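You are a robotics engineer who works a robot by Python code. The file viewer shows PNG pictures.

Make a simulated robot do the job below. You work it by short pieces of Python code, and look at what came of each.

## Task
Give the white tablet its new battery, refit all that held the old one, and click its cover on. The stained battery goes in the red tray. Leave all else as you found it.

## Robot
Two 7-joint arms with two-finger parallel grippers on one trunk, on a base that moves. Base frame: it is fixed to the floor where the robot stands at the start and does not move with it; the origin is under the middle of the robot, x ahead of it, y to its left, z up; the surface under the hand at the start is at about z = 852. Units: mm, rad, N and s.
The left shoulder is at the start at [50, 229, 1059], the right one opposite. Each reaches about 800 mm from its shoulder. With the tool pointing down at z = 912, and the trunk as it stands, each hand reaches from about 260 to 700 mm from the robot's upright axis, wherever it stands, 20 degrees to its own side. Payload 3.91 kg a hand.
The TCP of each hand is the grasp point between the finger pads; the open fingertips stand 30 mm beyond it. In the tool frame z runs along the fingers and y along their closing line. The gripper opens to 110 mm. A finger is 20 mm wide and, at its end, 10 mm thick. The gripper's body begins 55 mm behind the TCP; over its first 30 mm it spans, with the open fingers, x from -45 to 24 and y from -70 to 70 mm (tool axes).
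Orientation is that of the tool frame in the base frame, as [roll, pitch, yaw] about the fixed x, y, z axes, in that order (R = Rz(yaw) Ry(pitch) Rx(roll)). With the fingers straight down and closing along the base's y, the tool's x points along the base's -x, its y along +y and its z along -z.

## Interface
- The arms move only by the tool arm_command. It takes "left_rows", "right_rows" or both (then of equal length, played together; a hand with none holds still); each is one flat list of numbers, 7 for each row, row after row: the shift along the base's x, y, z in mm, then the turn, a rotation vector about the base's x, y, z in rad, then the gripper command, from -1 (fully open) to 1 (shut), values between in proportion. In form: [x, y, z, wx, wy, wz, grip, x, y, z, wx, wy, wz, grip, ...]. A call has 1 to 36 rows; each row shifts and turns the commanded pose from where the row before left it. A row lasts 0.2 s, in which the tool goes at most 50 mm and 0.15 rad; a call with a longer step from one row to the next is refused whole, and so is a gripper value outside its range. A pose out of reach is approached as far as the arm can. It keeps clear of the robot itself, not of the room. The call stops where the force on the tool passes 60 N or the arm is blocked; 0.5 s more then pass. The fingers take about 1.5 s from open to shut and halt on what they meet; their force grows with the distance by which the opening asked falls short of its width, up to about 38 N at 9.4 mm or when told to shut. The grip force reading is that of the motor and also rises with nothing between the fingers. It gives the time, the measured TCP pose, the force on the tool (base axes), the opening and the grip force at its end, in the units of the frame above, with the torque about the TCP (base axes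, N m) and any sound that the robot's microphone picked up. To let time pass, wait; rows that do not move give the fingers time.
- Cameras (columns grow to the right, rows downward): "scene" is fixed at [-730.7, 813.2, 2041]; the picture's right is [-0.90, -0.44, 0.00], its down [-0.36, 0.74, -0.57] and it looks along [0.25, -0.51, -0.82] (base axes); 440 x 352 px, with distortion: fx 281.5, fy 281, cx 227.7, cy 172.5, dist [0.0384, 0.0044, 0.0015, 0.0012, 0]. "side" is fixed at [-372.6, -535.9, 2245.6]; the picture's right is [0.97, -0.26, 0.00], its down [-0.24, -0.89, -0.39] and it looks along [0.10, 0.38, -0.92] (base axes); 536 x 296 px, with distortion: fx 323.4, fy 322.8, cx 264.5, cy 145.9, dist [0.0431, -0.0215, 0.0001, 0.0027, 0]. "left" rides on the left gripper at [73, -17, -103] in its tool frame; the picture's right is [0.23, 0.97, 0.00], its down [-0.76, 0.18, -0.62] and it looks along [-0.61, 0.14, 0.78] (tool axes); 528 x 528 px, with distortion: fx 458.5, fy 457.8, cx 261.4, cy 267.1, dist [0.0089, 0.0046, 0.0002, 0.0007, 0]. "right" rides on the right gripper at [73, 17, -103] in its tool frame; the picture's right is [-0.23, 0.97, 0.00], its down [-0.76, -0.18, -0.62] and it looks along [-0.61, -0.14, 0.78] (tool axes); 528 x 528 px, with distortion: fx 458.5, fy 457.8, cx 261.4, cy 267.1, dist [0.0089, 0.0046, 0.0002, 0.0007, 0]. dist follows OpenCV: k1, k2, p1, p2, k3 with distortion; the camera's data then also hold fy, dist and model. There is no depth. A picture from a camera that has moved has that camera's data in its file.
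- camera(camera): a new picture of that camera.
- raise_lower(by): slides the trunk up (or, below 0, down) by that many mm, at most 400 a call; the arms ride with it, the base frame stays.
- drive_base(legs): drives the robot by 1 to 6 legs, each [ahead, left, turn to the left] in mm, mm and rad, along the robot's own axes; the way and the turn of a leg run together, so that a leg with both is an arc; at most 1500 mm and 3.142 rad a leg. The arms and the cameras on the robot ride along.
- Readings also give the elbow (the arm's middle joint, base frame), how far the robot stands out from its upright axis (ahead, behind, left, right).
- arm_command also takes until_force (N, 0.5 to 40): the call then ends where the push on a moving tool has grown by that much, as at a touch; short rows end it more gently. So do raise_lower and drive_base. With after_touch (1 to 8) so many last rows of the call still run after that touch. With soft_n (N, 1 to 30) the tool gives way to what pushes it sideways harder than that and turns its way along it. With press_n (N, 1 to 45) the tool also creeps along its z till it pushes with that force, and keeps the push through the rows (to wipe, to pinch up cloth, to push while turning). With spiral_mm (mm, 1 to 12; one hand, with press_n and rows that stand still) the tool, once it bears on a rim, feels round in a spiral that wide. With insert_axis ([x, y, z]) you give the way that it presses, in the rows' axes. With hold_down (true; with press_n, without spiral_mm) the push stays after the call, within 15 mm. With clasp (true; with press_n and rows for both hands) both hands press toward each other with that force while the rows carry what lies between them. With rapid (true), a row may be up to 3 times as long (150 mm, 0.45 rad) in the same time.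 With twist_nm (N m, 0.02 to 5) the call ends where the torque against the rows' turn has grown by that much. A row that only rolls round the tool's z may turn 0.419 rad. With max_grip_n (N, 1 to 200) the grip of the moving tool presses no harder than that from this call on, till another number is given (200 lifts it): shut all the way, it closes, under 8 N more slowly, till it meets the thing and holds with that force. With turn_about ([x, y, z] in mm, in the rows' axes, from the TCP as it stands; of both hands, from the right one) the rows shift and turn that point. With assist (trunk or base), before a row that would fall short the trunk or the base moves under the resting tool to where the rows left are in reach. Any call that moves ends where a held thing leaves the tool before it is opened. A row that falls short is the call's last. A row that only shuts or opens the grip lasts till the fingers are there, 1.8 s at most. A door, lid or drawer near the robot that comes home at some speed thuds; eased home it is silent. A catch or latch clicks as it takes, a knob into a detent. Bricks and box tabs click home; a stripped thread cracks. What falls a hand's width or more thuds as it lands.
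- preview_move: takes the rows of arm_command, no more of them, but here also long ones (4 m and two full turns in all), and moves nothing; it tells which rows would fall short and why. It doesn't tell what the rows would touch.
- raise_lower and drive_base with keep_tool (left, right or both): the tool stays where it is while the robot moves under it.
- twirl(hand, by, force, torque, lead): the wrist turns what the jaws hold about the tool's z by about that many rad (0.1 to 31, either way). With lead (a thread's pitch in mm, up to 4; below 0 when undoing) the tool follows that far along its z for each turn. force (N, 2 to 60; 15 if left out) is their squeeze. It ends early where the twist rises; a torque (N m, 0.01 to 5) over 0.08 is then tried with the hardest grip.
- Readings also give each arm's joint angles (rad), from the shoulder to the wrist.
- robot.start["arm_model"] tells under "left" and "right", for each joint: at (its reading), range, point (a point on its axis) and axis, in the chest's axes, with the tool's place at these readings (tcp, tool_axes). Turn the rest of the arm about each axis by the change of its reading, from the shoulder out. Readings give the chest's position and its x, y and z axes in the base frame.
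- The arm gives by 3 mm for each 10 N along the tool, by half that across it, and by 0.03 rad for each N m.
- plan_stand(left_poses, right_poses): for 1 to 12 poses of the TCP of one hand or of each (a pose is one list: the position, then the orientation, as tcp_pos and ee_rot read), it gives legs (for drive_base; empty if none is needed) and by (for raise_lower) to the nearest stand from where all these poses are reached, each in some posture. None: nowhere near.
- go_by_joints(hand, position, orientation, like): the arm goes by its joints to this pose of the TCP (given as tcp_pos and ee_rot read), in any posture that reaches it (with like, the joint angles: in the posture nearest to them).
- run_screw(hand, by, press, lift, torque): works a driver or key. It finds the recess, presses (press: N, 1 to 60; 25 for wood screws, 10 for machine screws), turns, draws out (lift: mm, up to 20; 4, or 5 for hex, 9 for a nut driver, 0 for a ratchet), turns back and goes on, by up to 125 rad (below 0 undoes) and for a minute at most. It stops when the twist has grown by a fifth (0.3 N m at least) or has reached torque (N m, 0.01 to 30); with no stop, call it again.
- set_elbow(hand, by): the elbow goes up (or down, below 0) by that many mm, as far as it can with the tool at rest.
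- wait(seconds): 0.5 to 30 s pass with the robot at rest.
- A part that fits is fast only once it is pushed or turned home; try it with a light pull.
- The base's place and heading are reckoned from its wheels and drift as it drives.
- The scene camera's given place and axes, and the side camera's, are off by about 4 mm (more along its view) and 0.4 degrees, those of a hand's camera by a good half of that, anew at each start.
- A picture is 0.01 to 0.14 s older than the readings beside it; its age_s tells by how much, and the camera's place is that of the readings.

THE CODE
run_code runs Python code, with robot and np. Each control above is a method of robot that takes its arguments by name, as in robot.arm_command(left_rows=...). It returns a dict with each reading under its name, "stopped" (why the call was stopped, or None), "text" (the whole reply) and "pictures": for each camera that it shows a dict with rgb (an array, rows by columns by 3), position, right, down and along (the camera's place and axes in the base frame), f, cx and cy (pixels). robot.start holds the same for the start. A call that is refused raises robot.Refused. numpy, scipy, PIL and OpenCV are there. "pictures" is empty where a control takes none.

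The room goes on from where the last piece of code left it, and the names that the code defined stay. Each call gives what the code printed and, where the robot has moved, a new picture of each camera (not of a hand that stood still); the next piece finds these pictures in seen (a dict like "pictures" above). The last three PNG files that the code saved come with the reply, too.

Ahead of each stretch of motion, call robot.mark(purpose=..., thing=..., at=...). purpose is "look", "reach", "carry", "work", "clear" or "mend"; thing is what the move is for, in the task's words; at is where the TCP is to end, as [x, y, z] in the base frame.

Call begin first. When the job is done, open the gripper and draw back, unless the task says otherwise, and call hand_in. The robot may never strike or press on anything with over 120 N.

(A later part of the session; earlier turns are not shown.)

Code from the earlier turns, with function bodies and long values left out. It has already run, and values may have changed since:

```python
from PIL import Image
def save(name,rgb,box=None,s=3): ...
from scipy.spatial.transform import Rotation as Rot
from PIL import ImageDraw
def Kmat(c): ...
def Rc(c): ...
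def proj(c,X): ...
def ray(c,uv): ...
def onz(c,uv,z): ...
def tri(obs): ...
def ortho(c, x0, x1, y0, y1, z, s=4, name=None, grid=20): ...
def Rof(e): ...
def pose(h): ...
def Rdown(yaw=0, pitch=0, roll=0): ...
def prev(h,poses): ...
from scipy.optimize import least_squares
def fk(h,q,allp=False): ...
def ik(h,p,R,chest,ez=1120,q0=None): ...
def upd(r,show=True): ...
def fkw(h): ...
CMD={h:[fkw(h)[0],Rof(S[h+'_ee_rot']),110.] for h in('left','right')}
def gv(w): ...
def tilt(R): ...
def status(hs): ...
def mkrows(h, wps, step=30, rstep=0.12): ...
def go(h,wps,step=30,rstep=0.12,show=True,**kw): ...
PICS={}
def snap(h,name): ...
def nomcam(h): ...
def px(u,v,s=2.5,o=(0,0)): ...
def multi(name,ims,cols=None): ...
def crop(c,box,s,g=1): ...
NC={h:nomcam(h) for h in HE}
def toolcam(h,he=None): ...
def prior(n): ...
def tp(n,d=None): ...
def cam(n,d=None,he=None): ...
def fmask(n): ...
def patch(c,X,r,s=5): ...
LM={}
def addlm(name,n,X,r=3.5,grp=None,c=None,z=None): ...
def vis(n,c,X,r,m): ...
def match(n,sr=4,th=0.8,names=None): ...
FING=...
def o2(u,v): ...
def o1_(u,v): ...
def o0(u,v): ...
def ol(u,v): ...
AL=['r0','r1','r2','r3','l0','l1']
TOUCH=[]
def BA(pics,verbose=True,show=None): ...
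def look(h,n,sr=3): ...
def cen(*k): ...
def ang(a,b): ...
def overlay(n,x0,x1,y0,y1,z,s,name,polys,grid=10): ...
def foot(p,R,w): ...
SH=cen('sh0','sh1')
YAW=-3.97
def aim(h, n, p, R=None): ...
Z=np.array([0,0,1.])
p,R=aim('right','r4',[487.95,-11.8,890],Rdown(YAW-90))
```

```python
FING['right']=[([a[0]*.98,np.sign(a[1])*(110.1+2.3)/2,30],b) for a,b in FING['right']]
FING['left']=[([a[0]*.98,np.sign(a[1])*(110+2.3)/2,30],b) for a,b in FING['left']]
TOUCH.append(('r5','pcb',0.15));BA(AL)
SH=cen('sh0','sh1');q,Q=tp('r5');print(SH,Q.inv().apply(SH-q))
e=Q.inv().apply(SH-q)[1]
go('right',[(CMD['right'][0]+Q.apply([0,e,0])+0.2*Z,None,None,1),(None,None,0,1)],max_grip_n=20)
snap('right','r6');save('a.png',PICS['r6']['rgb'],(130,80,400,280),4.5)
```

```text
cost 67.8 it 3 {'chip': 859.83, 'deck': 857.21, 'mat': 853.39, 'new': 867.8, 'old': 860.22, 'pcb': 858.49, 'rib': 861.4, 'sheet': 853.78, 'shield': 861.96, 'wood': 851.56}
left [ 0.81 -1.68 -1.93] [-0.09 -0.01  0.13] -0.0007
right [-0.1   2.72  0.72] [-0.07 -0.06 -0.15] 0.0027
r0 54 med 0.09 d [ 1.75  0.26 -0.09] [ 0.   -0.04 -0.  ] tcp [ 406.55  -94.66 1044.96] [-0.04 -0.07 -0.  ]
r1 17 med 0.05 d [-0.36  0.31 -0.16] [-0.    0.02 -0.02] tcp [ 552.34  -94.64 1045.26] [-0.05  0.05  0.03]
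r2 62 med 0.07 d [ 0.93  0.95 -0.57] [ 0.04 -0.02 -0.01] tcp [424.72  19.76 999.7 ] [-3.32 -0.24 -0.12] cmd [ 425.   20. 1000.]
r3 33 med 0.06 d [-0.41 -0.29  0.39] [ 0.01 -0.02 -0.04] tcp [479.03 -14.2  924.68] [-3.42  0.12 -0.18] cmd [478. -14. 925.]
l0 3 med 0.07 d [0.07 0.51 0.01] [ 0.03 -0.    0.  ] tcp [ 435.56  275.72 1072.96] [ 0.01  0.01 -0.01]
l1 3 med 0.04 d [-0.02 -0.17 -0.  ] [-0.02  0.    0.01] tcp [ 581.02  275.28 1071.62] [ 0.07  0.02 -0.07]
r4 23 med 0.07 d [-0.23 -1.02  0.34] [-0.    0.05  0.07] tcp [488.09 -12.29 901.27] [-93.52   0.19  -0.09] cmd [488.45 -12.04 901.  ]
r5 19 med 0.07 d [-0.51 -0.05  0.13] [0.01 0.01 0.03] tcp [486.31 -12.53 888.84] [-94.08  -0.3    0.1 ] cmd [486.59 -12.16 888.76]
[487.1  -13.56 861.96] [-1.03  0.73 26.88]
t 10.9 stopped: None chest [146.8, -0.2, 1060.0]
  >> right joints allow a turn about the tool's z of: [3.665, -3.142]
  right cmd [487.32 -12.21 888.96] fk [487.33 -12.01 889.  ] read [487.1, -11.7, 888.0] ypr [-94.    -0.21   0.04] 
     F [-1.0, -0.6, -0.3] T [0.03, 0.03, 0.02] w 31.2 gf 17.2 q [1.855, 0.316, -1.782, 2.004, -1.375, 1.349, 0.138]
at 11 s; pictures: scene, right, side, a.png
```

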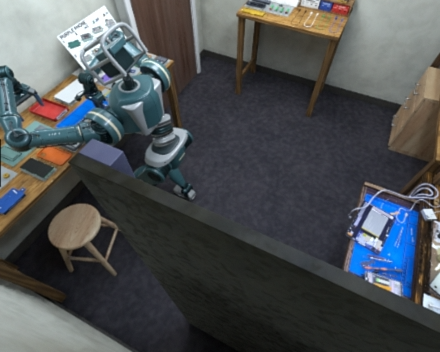

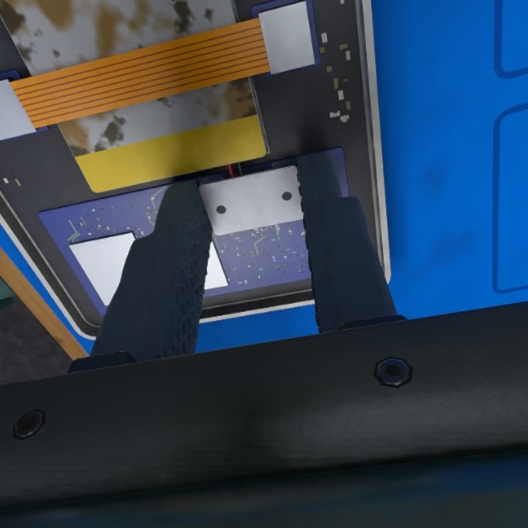

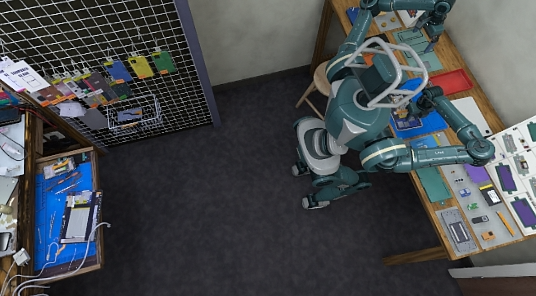

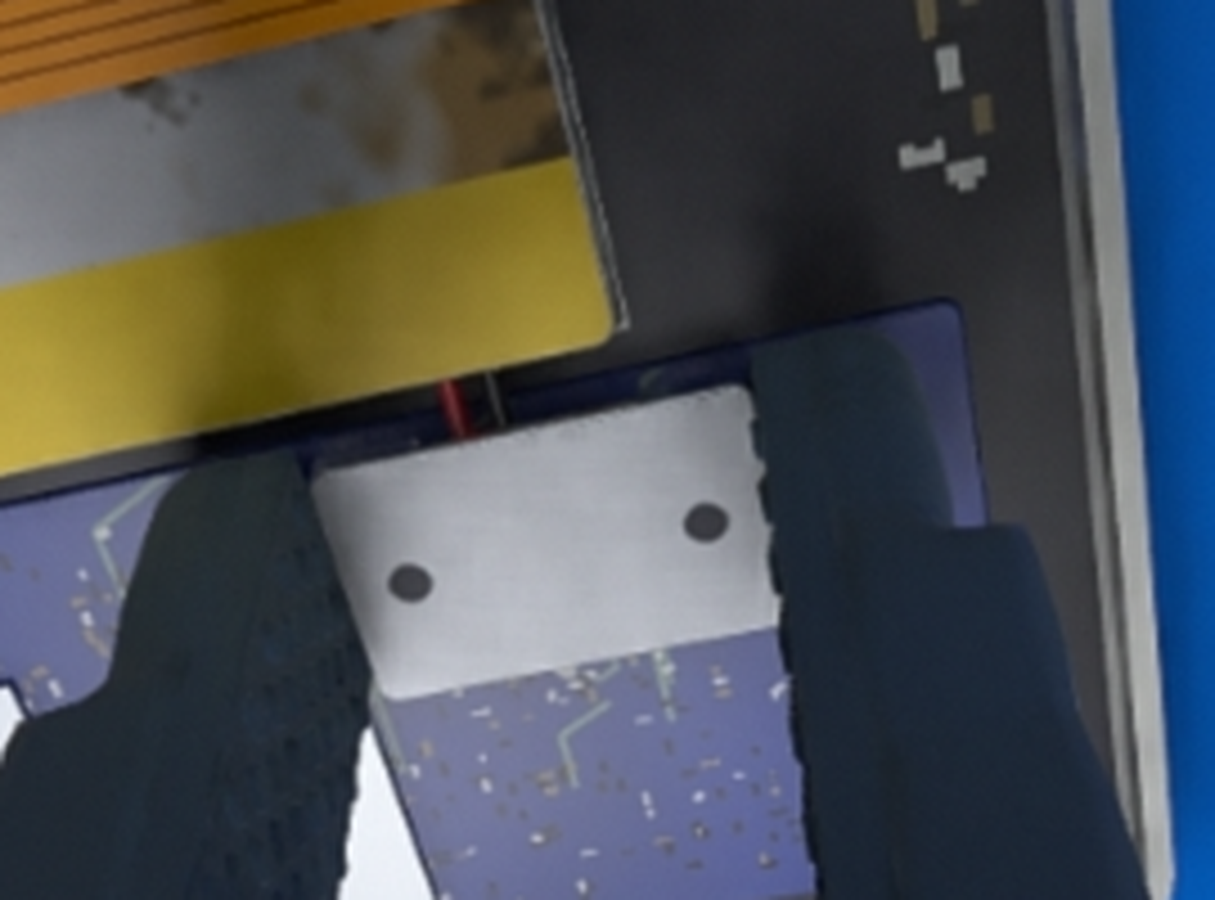

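```python
AL.append('r6');match('r6',2);BA(AL,show=['r6'])
SHCMD=[CMD['right'][0].copy(),CMD['right'][1]]
def freeze(prefix):
    for k,L in LM.items():
        if k.startswith(prefix) and not k.startswith('sheet') and L['only'] is None: L['only']=list(AL)
freeze('sh')
robot.mark(purpose='work',thing='metal plate over the battery plug',at=list(SHCMD[0]+6*Z))
go('right',[(SHCMD[0]+6*Z,None,None,5)],until_force=12)
snap('right','r7');save('a.png',PICS['r7']['rgb'],(130,80,400,280),4.5)
```

```text
cost 73.8 it 3 {'chip': 859.87, 'deck': 857.25, 'mat': 853.38, 'new': 867.77, 'old': 860.28, 'pcb': 858.51, 'rib': 861.45, 'sheet': 853.77, 'shield': 861.99, 'wood': 851.55}
left [ 0.81 -1.68 -1.93] [-0.09 -0.01  0.13] -0.0007
right [-0.09  2.68  0.64] [-0.09 -0.05 -0.16] 0.0031
r6 17 med 0.08 d [ 0.07 -0.62 -0.07] [ 0.01 -0.06 -0.04] tcp [486.92 -12.37 888.97] [-94.07  -0.22   0.07] cmd [487.32 -12.21 888.96]
t 12.3 stopped: None chest [146.9, -0.3, 1060.0]
  >> right joints allow a turn about the tool's z of: [3.84, -3.142]
  >> heard: pop
  right cmd [487.32 -12.21 894.96] fk [487.73 -12.7  895.21] read [487.9, -13.4, 894.4] ypr [-94.    -0.32   0.03] 
     F [1.0, 0.0, 0.6] T [-0.01, -0.01, 0.03] w 31.2 gf 17.8 q [1.866, 0.319, -1.772, 2.004, -1.363, 1.36, 0.134]
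at 12 s; pictures: scene, right, side, a.png
```

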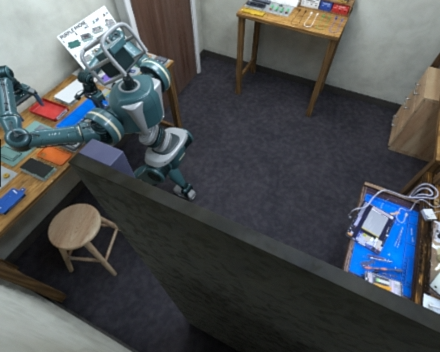

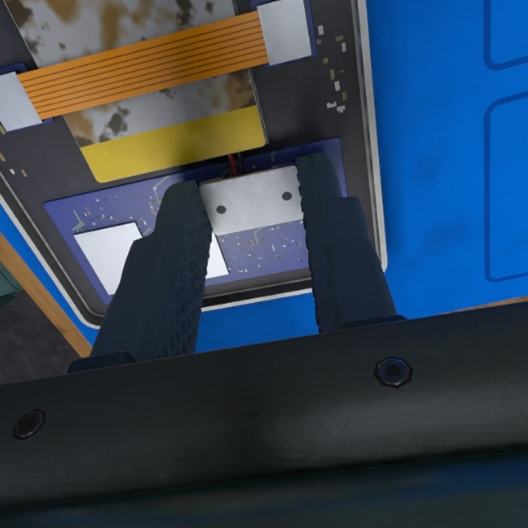

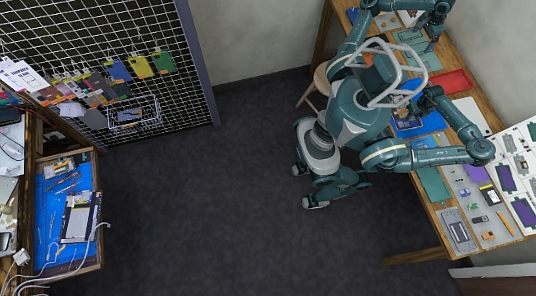

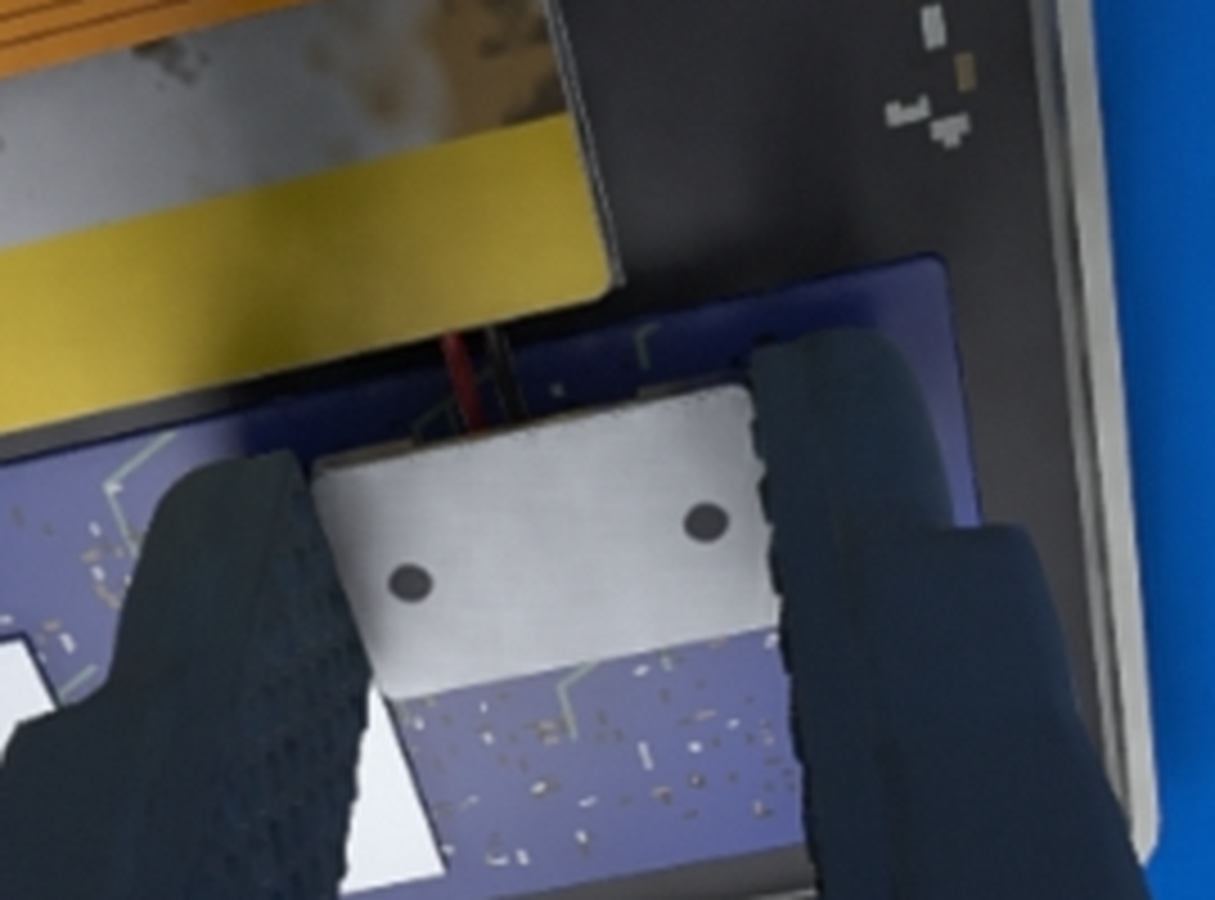

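```python
robot.mark(purpose='carry',thing='metal plate over the battery plug',at=[590,-48,884])
go('right',[([492,-14,908],),([540,-30,912],),([586,-47,904],),([590,-48,888],)],step=28,show=False)
go('right',[([590,-48,881],None,None,9)],until_force=2.5)
look('right','r8');save('a.png',PICS['r8']['rgb'],(0,0,528,400),2.5)
```

```text
t 16.2 stopped: stopped in row 9 (right hand): the force on the tool changed by as much as was asked; the commanded pose now lies on the row's line, as far along as the tool got chest [146.9, -0.3, 1059.9]
  >> right joints allow a turn about the tool's z of: [3.316, -2.793]
  >> stopped in row 9 (right hand): the force on the tool changed by as much as was asked; the commanded pose now lies on the row's line, as far along as the tool got
  right cmd [589.25 -46.98 884.02] fk [590.69 -47.99 883.69] read [589.2, -48.1, 883.1] ypr [-94.    -0.16   0.1 ] 
     F [-0.3, -0.8, -0.6] T [-0.02, 0.02, 0.01] w 31.2 gf 17.6 q [1.787, 0.382, -1.794, 1.698, -1.389, 1.405, -0.222]
cost 74.4 it 1 {'chip': 859.88, 'deck': 857.26, 'mat': 853.38, 'new': 867.77, 'old': 860.3, 'pcb': 858.52, 'rib': 861.46, 'sheet': 853.78, 'shield': 862.0, 'wood': 851.55}
left [ 0.81 -1.68 -1.93] [-0.09 -0.01  0.13] -0.0007
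right [-0.11  2.7   0.64] [-0.09 -0.04 -0.14] 0.0032
r8 3 med 0.06 d [0.21 0.25 0.08] [ 0.01 -0.01 -0.03] tcp [589.93 -48.03 883.95] [-94.02  -0.17   0.14] cmd [589.25 -46.98 884.02]
at 16 s; pictures: scene, right, side, a.png
```

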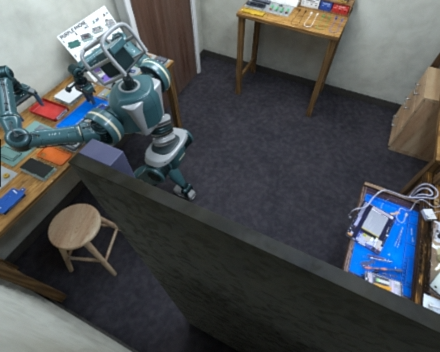

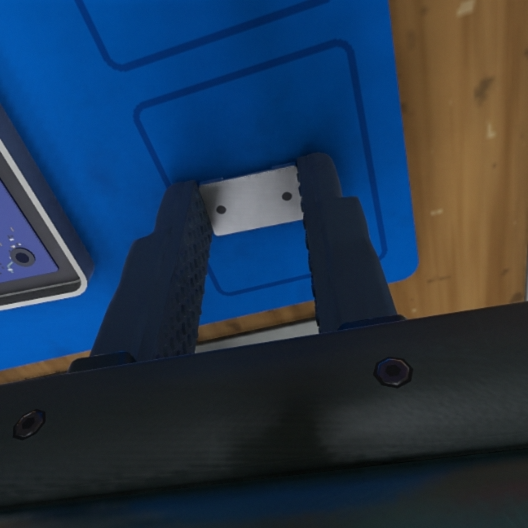

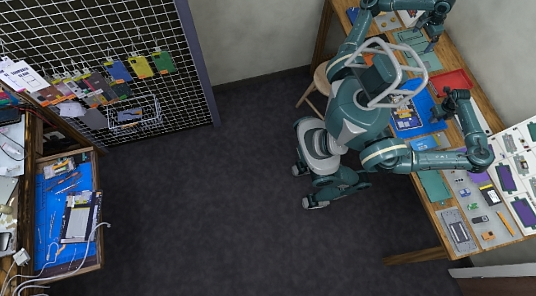

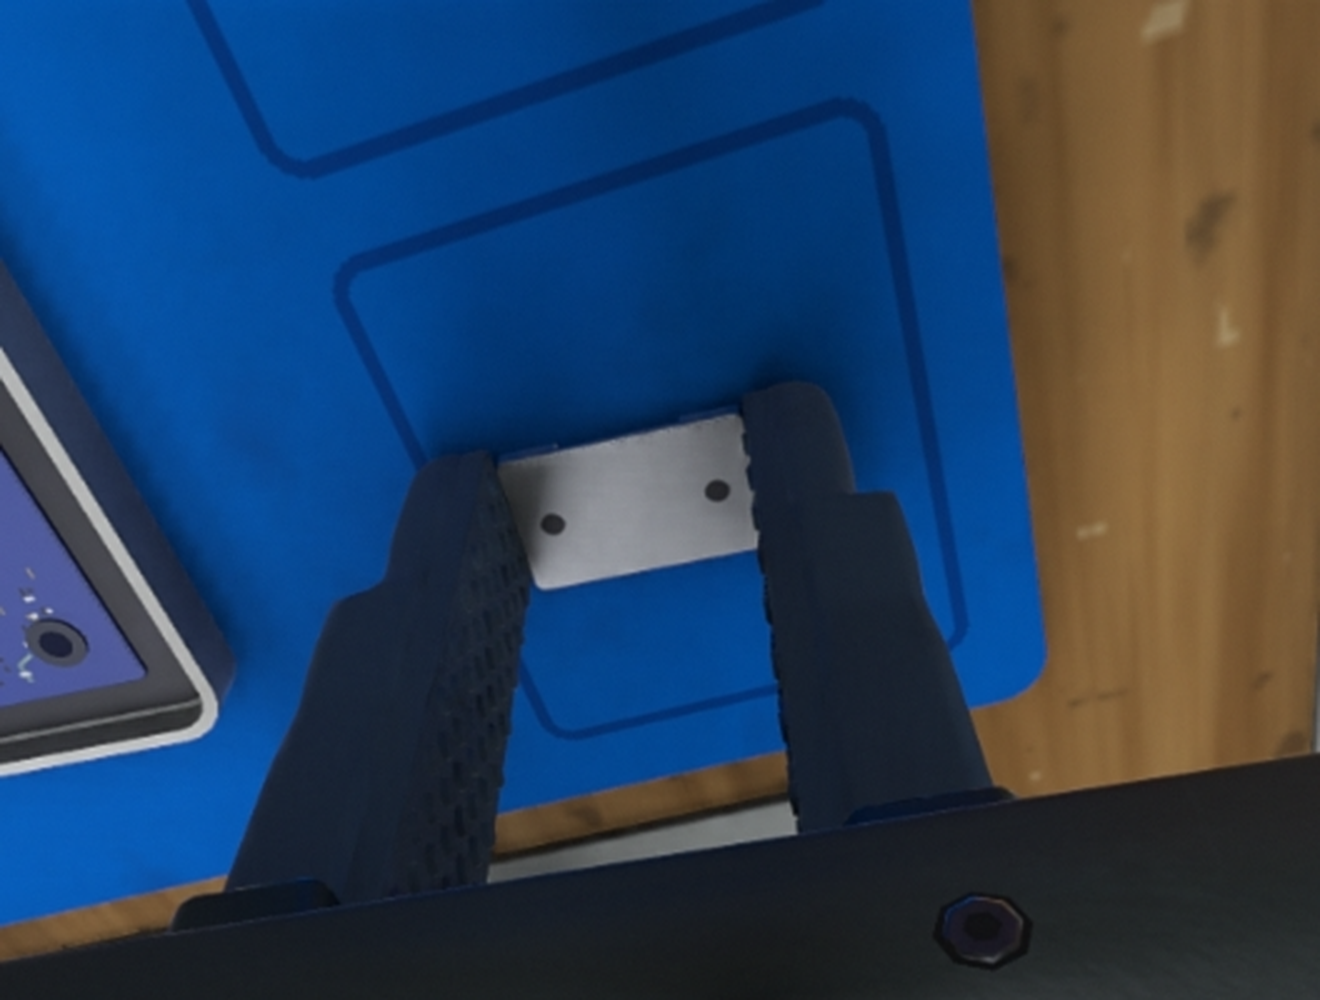

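```python
import re
def go(h,wps,step=30,rstep=0.13,show=True,**kw):
    rows,end=mkrows(h,wps,step,rstep)
    p0=CMD[h][0].copy();R=CMD[h][1]
    r=upd(robot.arm_command(**{h+'_rows':rows},**kw),False)
    est=fkw(h)[0]+FKOFF[h]
    if r['stopped']:
        m=re.search(r'row (\d+)',r['stopped']);A=np.array(rows).reshape(-1,7);k=int(m.group(1)) if m else len(A)
        a=p0+A[:k-1,:3].sum(0);d=A[k-1,:3];n=np.linalg.norm(d)
        for row in A[:k]: R=Rot.from_rotvec(row[3:6])*R
        CMD[h]=[a+d*((est-a)@d)/n**2 if n>1e-6 and 'after_touch' not in kw else est,R,end[2]]
    elif 'press_n' in kw or 'soft_n' in kw: CMD[h]=[est,end[1],end[2]]
    else: CMD[h]=end
    if show: status([h])
    return r
FKOFF={'right':np.array([-.3,0,-.1]),'left':np.zeros(3)}
CMD['right'][0]=np.array([590,-48,883.8]);SHPARK=[CMD['right'][0].copy(),CMD['right'][1]]
ex=Rdown(YAW).apply([-1,0,0]);ey=Rdown(YAW).apply([0,1,0])
RF=cen('rib0','rib1','rib2','rib3');RN=cen('rib4','rib5','rib6','rib7');print(RF,RN)
g=RF+2.5*ex
robot.mark(purpose='clear',thing='metal plate over the battery plug',at=[590,-48,905])
go('right',[(None,None,43,1),([590,-48,906],None,43,1)],show=False)
robot.mark(purpose='reach',thing='ribbon cable over the battery',at=[g[0],g[1],889])
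go('right',[([550,-10,920],Rdown(-49),34),([g[0],g[1],903],Rdown(YAW),28)],rstep=.14)
look('right','r9');save('a.png',PICS['r9']['rgb'],(0,0,528,400),2.5)
multi('b.png',[crop(PICS['r9'],(200,140,320,240),8,.7),crop(PICS['r5'],(230,0,350,100),8,.7)],1)
```

```text
[510.13  29.85 861.45] [428.27  35.56 861.46]
t 20.0 stopped: None chest [147.3, 0.2, 1061.0]
  >> right joints allow a turn about the tool's z of: [5.236, -1.396]
  right cmd [512.62  29.68 903.  ] fk [513.48  29.63 902.96] read [512.2, 27.8, 901.9] ypr [-3.53 -0.15 -0.33] 
     F [-0.9, -0.7, 0.0] T [0.05, -0.01, 0.02] w 27.6 gf 0.0 q [1.749, 0.195, -1.648, 1.805, -1.414, 1.494, -1.482]
cost 104.4 it 1 {'chip': 859.81, 'deck': 857.17, 'mat': 853.33, 'new': 867.8, 'old': 860.22, 'pcb': 858.46, 'rib': 861.35, 'sheet': 853.85, 'shield': 861.94, 'wood': 851.65}
left [ 0.86 -1.58 -1.93] [-0.05 -0.02  0.13] -0.0008
right [-0.15  2.73  0.66] [-0.08 -0.03 -0.15] 0.0033
r9 26 med 0.07 d [0.54 0.51 0.04] [ 0.04 -0.05 -0.34] tcp [512.46  29.1  902.17] [-3.88 -0.19 -0.25] cmd [512.62  29.68 903.  ]
at 20 s; pictures: scene, right, side, a.png, b.png
```

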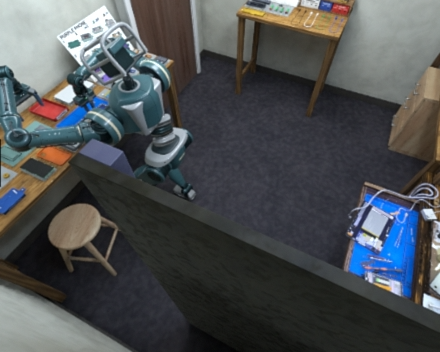

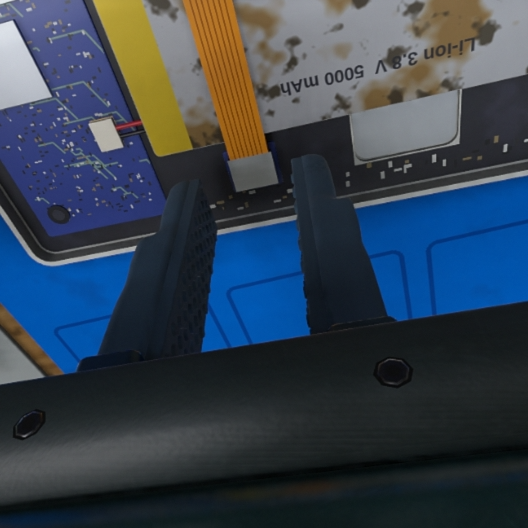

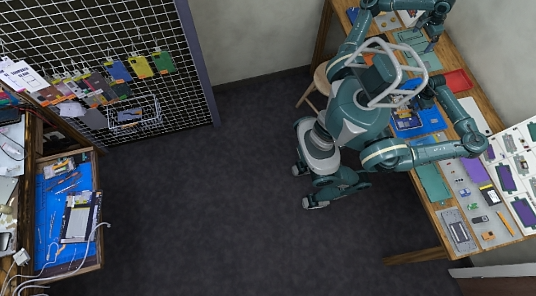

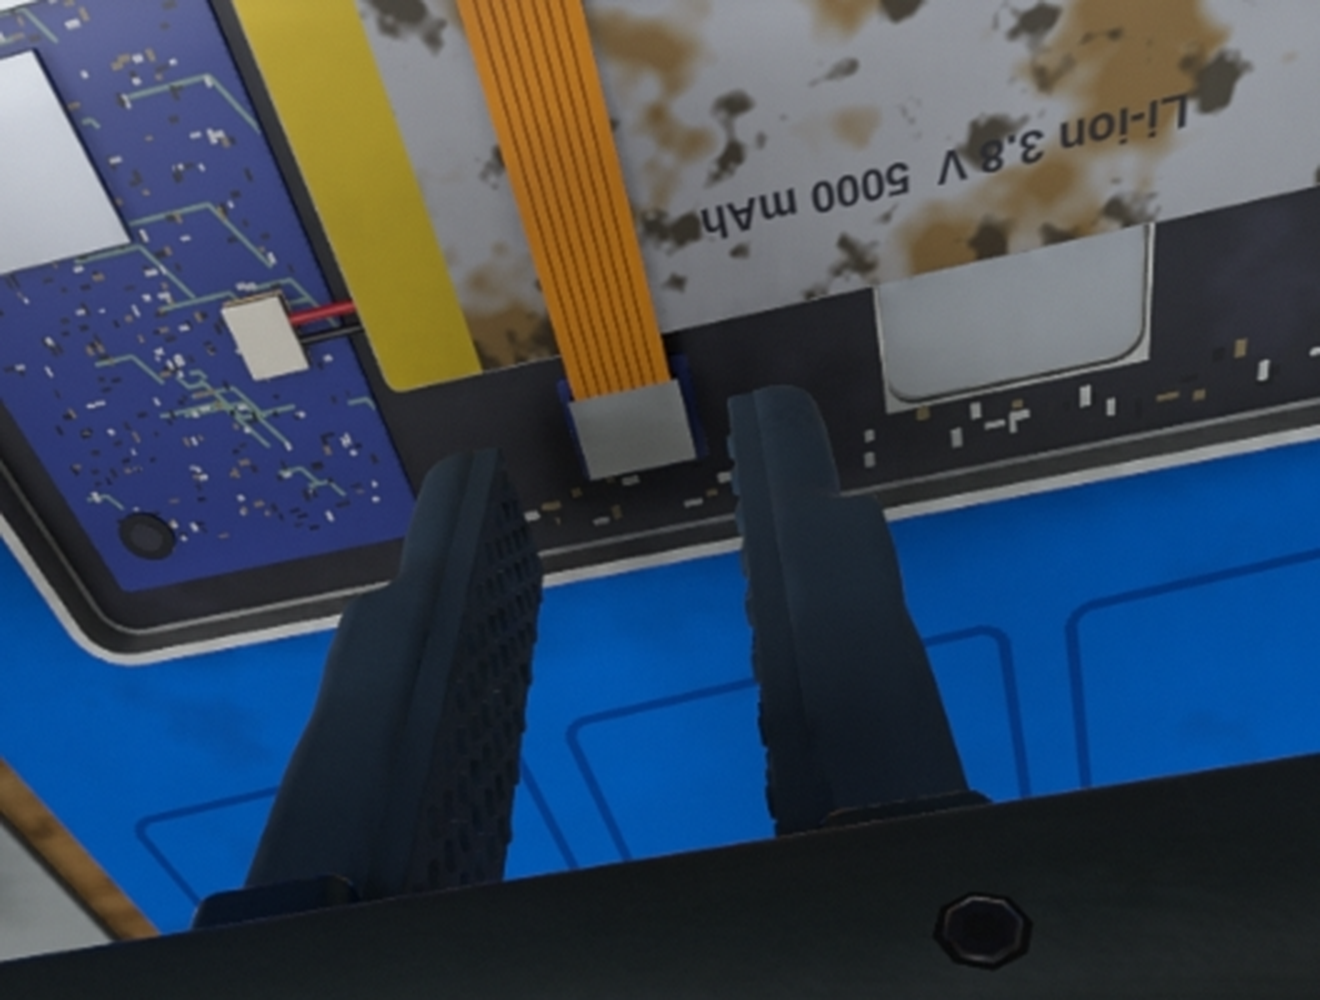

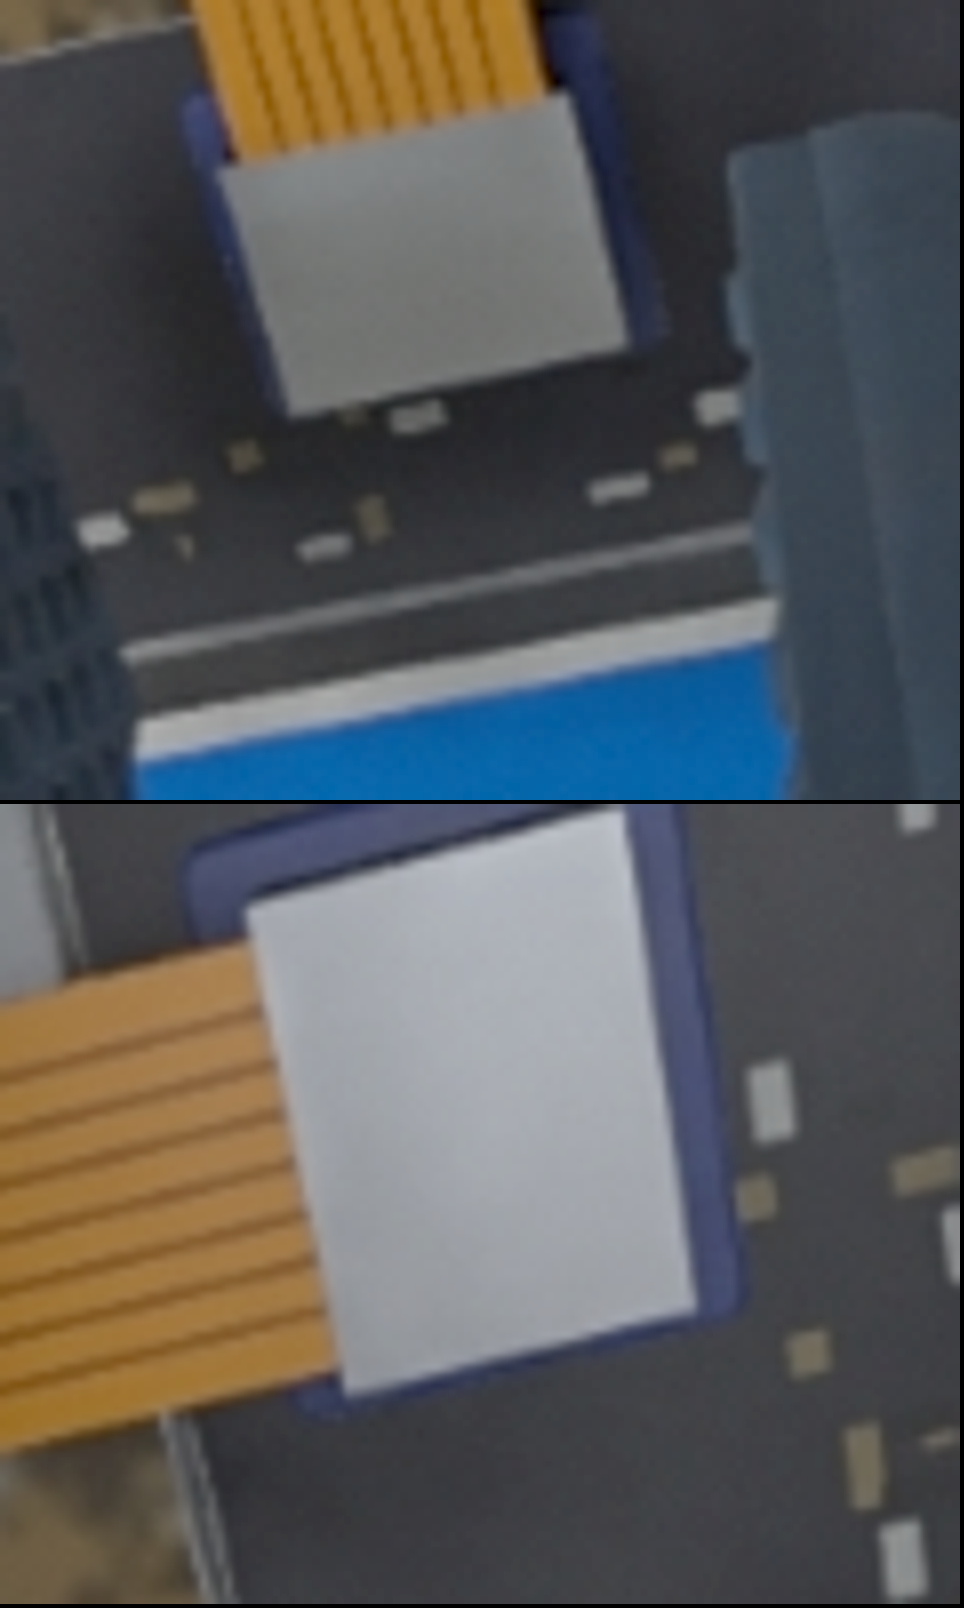

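```python
TAB=('deck','pcb','chip','old','rib','spk','tab');WOR=('mat','sheet','wood','new')
def names_of(pre): return [k for k in LM if k.startswith(pre)]
def pnp(n,pre,sig=(3,3,.7,.002,.002,.02)):
    ks=[k for k in names_of(pre) if n in LM[k]['obs']];prior(n)
    if not ks: print('no landmarks');return PICS[n]['d']*0
    X=np.array([LM[k]['X'] for k in ks]);U=np.array([LM[k]['obs'][n] for k in ks])
    def f(d):
        e=(proj(cam(n,d),X)-U).ravel()/.25
        return np.r_[np.sign(e)*np.sqrt(4*np.log1p(e*e/4)),d/np.array(sig)]
    def f0(d):
        e=(proj(cam(n,d),X)-U).ravel()/1.
        return np.r_[np.sign(e)*np.sqrt(2*(np.sqrt(1+e*e)-1)),d/np.array(sig)]
    d=least_squares(f0,PICS[n]['d'],x_scale=[1,1,1,.005,.005,.005]).x
    d=least_squares(f,d,x_scale=[1,1,1,.005,.005,.005]).x
    PICS[n]['fit']=(len(ks),round(float(np.median(np.linalg.norm(proj(cam(n,d),X)-U,axis=1))),2))
    return d
for n in('r8','r9'):
    for pre in(TAB,WOR): d=pnp(n,pre);print(n,pre[0],PICS[n].get('fit'),d[:3],np.degrees(d[3:]))
AL.remove('r8');AL.remove('r9');BA(AL,False)
def locate(n,pre=TAB,sr=3,**k):
    prior(n)
    for s_ in(sr,1.2): match(n,s_,names=names_of(pre));PICS[n]['d']=pnp(n,pre,**k)
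    print(n,PICS[n].get('fit'),'d',PICS[n]['d'][:3],np.degrees(PICS[n]['d'][3:]),'tcp',tp(n)[0],tilt(tp(n)[1]),'cmd',PICS[n]['cmd'][0]);return tp(n)
def look(h,n,pre=TAB,sr=3,**k):
    snap(h,n);return locate(n,pre,sr,**k)
locate('r9')
RF=cen('rib0','rib1','rib2','rib3');g=RF+2.5*ex
p,R=aim('right','r9',[g[0],g[1],889.1],Rdown(YAW))
go('right',[(p+2*Z,R,None,2),(p,R,None,2)],until_force=3)
q,Q=look('right','r10');print(Q.inv().apply(RF-q))
save('a.png',PICS['r10']['rgb'],(130,80,400,280),4.5)
```

```text
no landmarks
r8 deck None [0. 0. 0.] [ 0. -0. -0.]
r8 mat (3, 0.06) [0.11 0.26 0.03] [ 0.   -0.   -0.02]
r9 deck (24, 0.06) [0.59 0.53 0.03] [ 0.02 -0.   -0.37]
r9 mat (2, 0.01) [ 0.95  0.4  -0.06] [ 0.01  0.   -0.19]
r9 (24, 0.17) d [0.81 0.62 0.07] [ 0.03  0.02 -0.45] tcp [512.72  29.21 902.19] [-3.99 -0.12 -0.25] cmd [512.62  29.68 903.  ]
t 21.1 stopped: None chest [147.3, 0.1, 1061.0]
  >> right joints allow a turn about the tool's z of: [5.236, -1.396]
  right cmd [512.56  30.21 889.91] fk [513.25  30.83 890.34] read [513.2, 30.7, 889.6] ypr [-3.7   0.1   0.21] 
     F [-0.4, 0.1, 0.1] T [-0.01, 0.0, -0.01] w 27.6 gf 0.0 q [1.724, 0.195, -1.663, 1.806, -1.436, 1.471, -1.48]
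r10 (23, 0.13) d [ 0.15 -0.06  0.27] [ 0.    0.03 -0.26] tcp [512.96  30.28 889.61] [-3.96  0.17  0.23] cmd [512.56  30.21 889.91]
[ 2.67 -0.68 28.18]
at 21 s; pictures: scene, right, side, a.png
```

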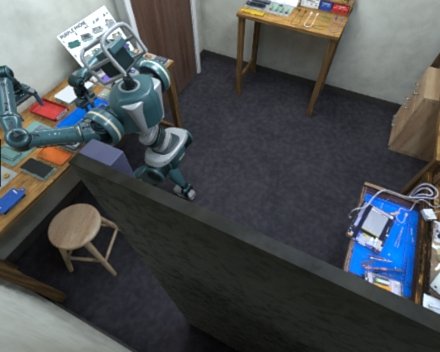

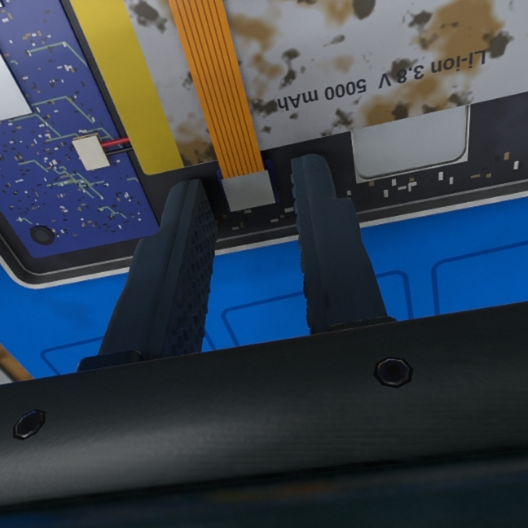

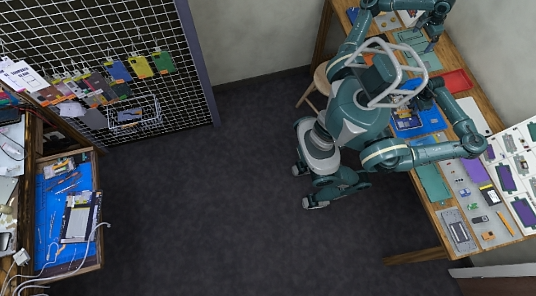

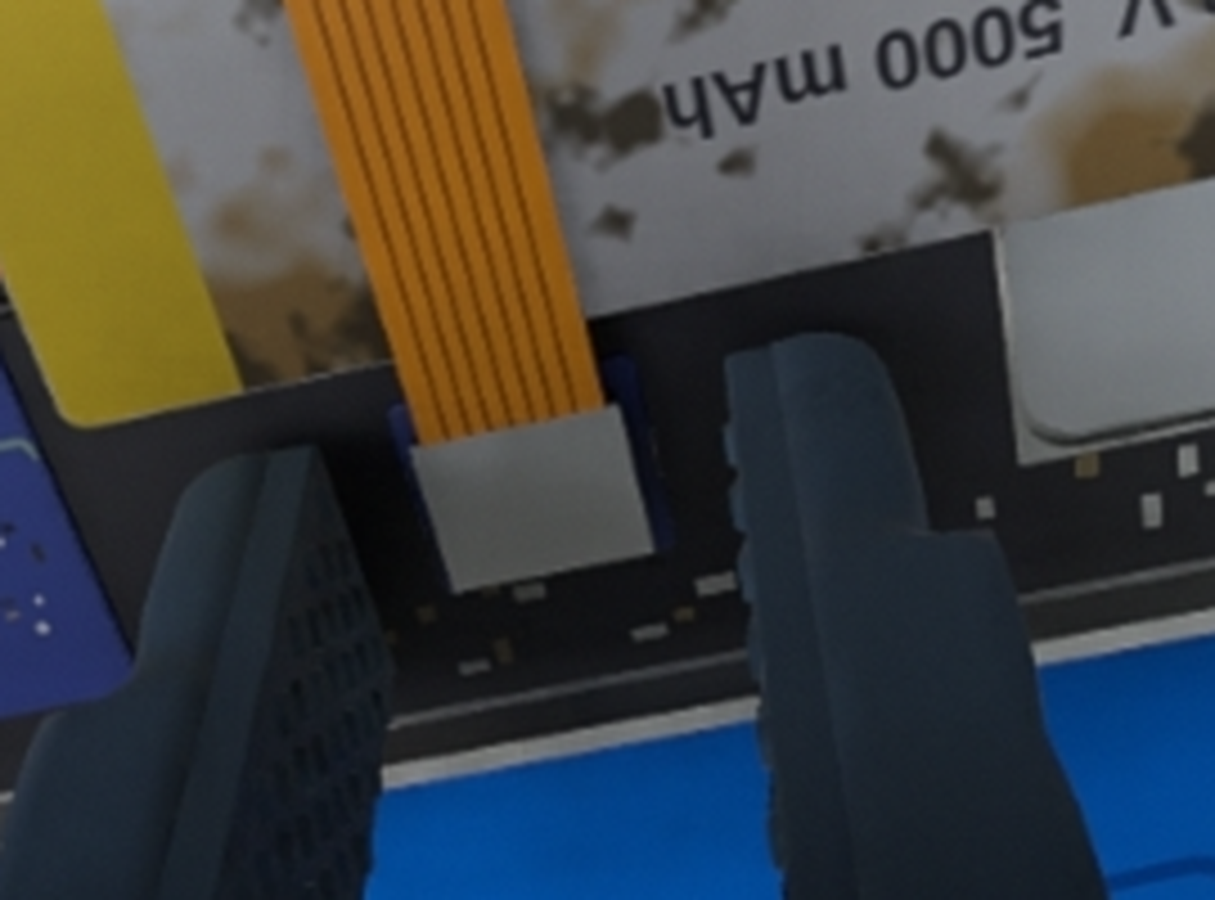

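```python
go('right',[(CMD['right'][0]+np.array([0,-.6,-.6]),None,None,1),(None,None,0,1)],max_grip_n=30)
q,Q=look('right','r11');print(Q.inv().apply(RF-q))
save('a.png',PICS['r11']['rgb'],(130,0,400,280),3.5)
```

```text
t 22.2 stopped: None chest [147.3, 0.1, 1061.0]
  >> right joints allow a turn about the tool's z of: [5.411, -1.396]
  right cmd [512.56  29.61 889.31] fk [513.77  30.26 890.42] read [512.9, 29.0, 890.8] ypr [-3.7   0.1   0.21] 
     F [-0.6, 0.2, 0.4] T [0.02, 0.03, 0.01] w 13.9 gf 29.6 q [1.724, 0.197, -1.663, 1.806, -1.436, 1.471, -1.482]
r11 (17, 0.12) d [-0.23  0.31 -0.32] [ 0.03  0.02 -0.24] tcp [513.32  29.49 889.59] [-3.92  0.11  0.25] cmd [512.56  29.61 889.31]
[ 3.11  0.08 28.16]
at 22 s; pictures: scene, right, side, a.png
```

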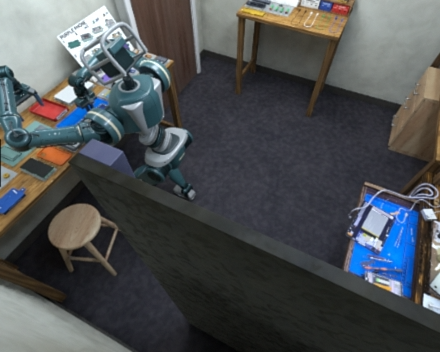

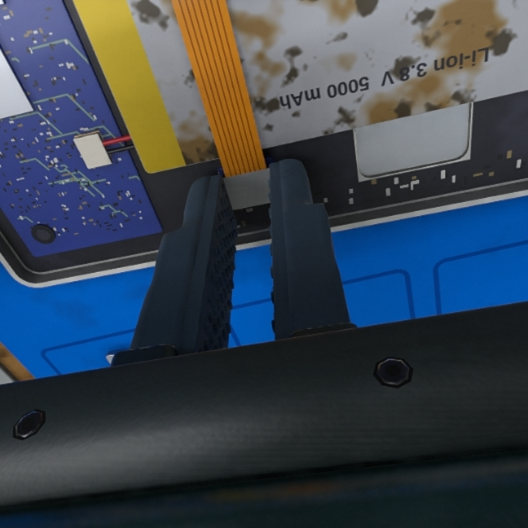

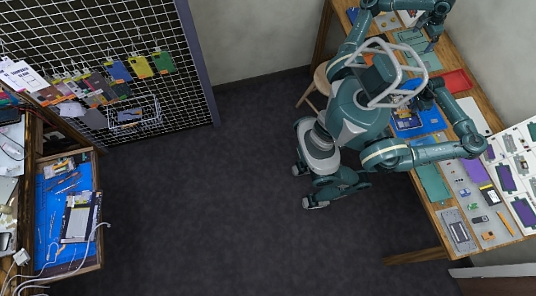

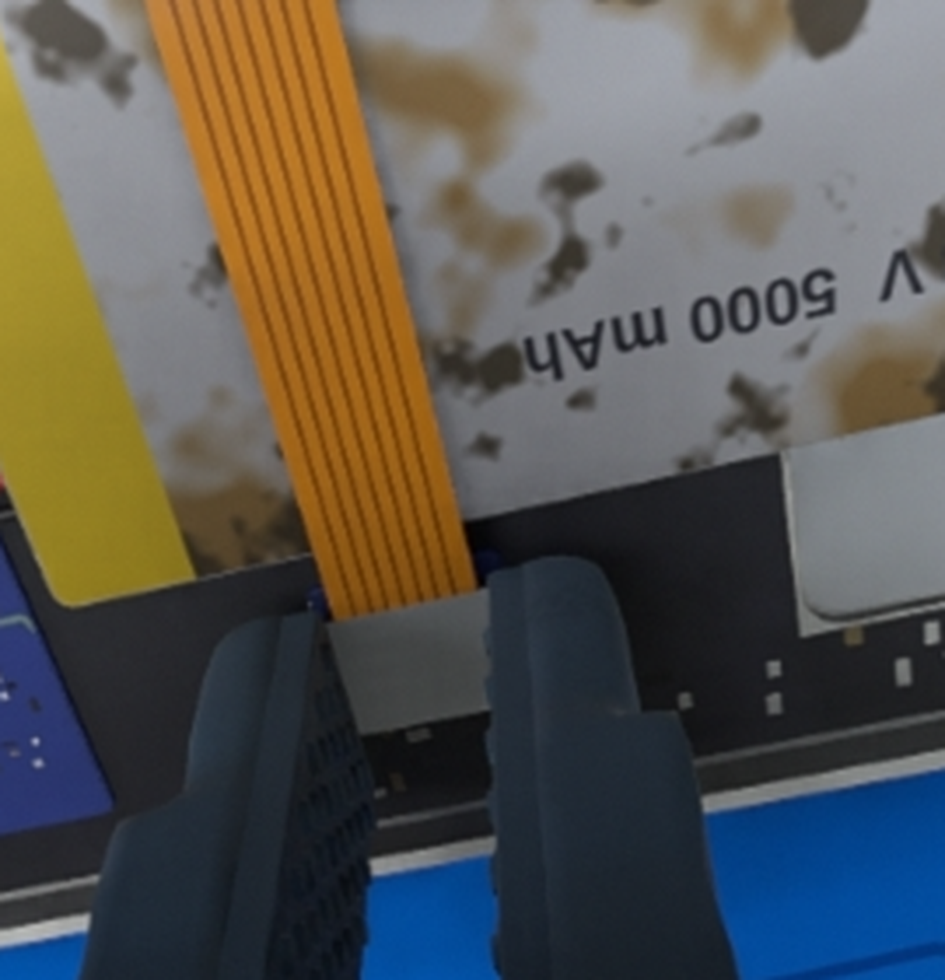

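```python
RBCMD=[CMD['right'][0].copy(),CMD['right'][1]]
def freeze(prefix):
    for k,L in LM.items():
        if k.startswith(prefix) and L['only'] is None: L['only']=list(PICS)
freeze('rib')
robot.mark(purpose='work',thing='ribbon cable over the battery',at=list(RBCMD[0]+6*Z))
go('right',[(RBCMD[0]+6*Z,None,None,6)],until_force=10)
look('right','r12');multi('a.png',[crop(PICS[n],(150,0,330,260),4) for n in('r11','r12')])
```

```text
t 23.8 stopped: None chest [147.3, 0.1, 1061.0]
  >> right joints allow a turn about the tool's z of: [5.236, -1.396]
  >> heard: pop
  right cmd [512.56  29.61 895.31] fk [513.88  29.62 895.85] read [512.4, 29.5, 894.7] ypr [-3.7   0.1   0.21] 
     F [-0.6, 0.0, 0.5] T [0.02, -0.03, 0.01] w 13.9 gf 29.6 q [1.733, 0.199, -1.655, 1.806, -1.426, 1.48, -1.482]
r12 (17, 0.11) d [0.99 0.63 0.35] [ 0.05 -0.   -0.05] tcp [513.57  29.77 895.18] [-3.69  0.11  0.27] cmd [512.56  29.61 895.31]
at 24 s; pictures: scene, right, side, a.png
```

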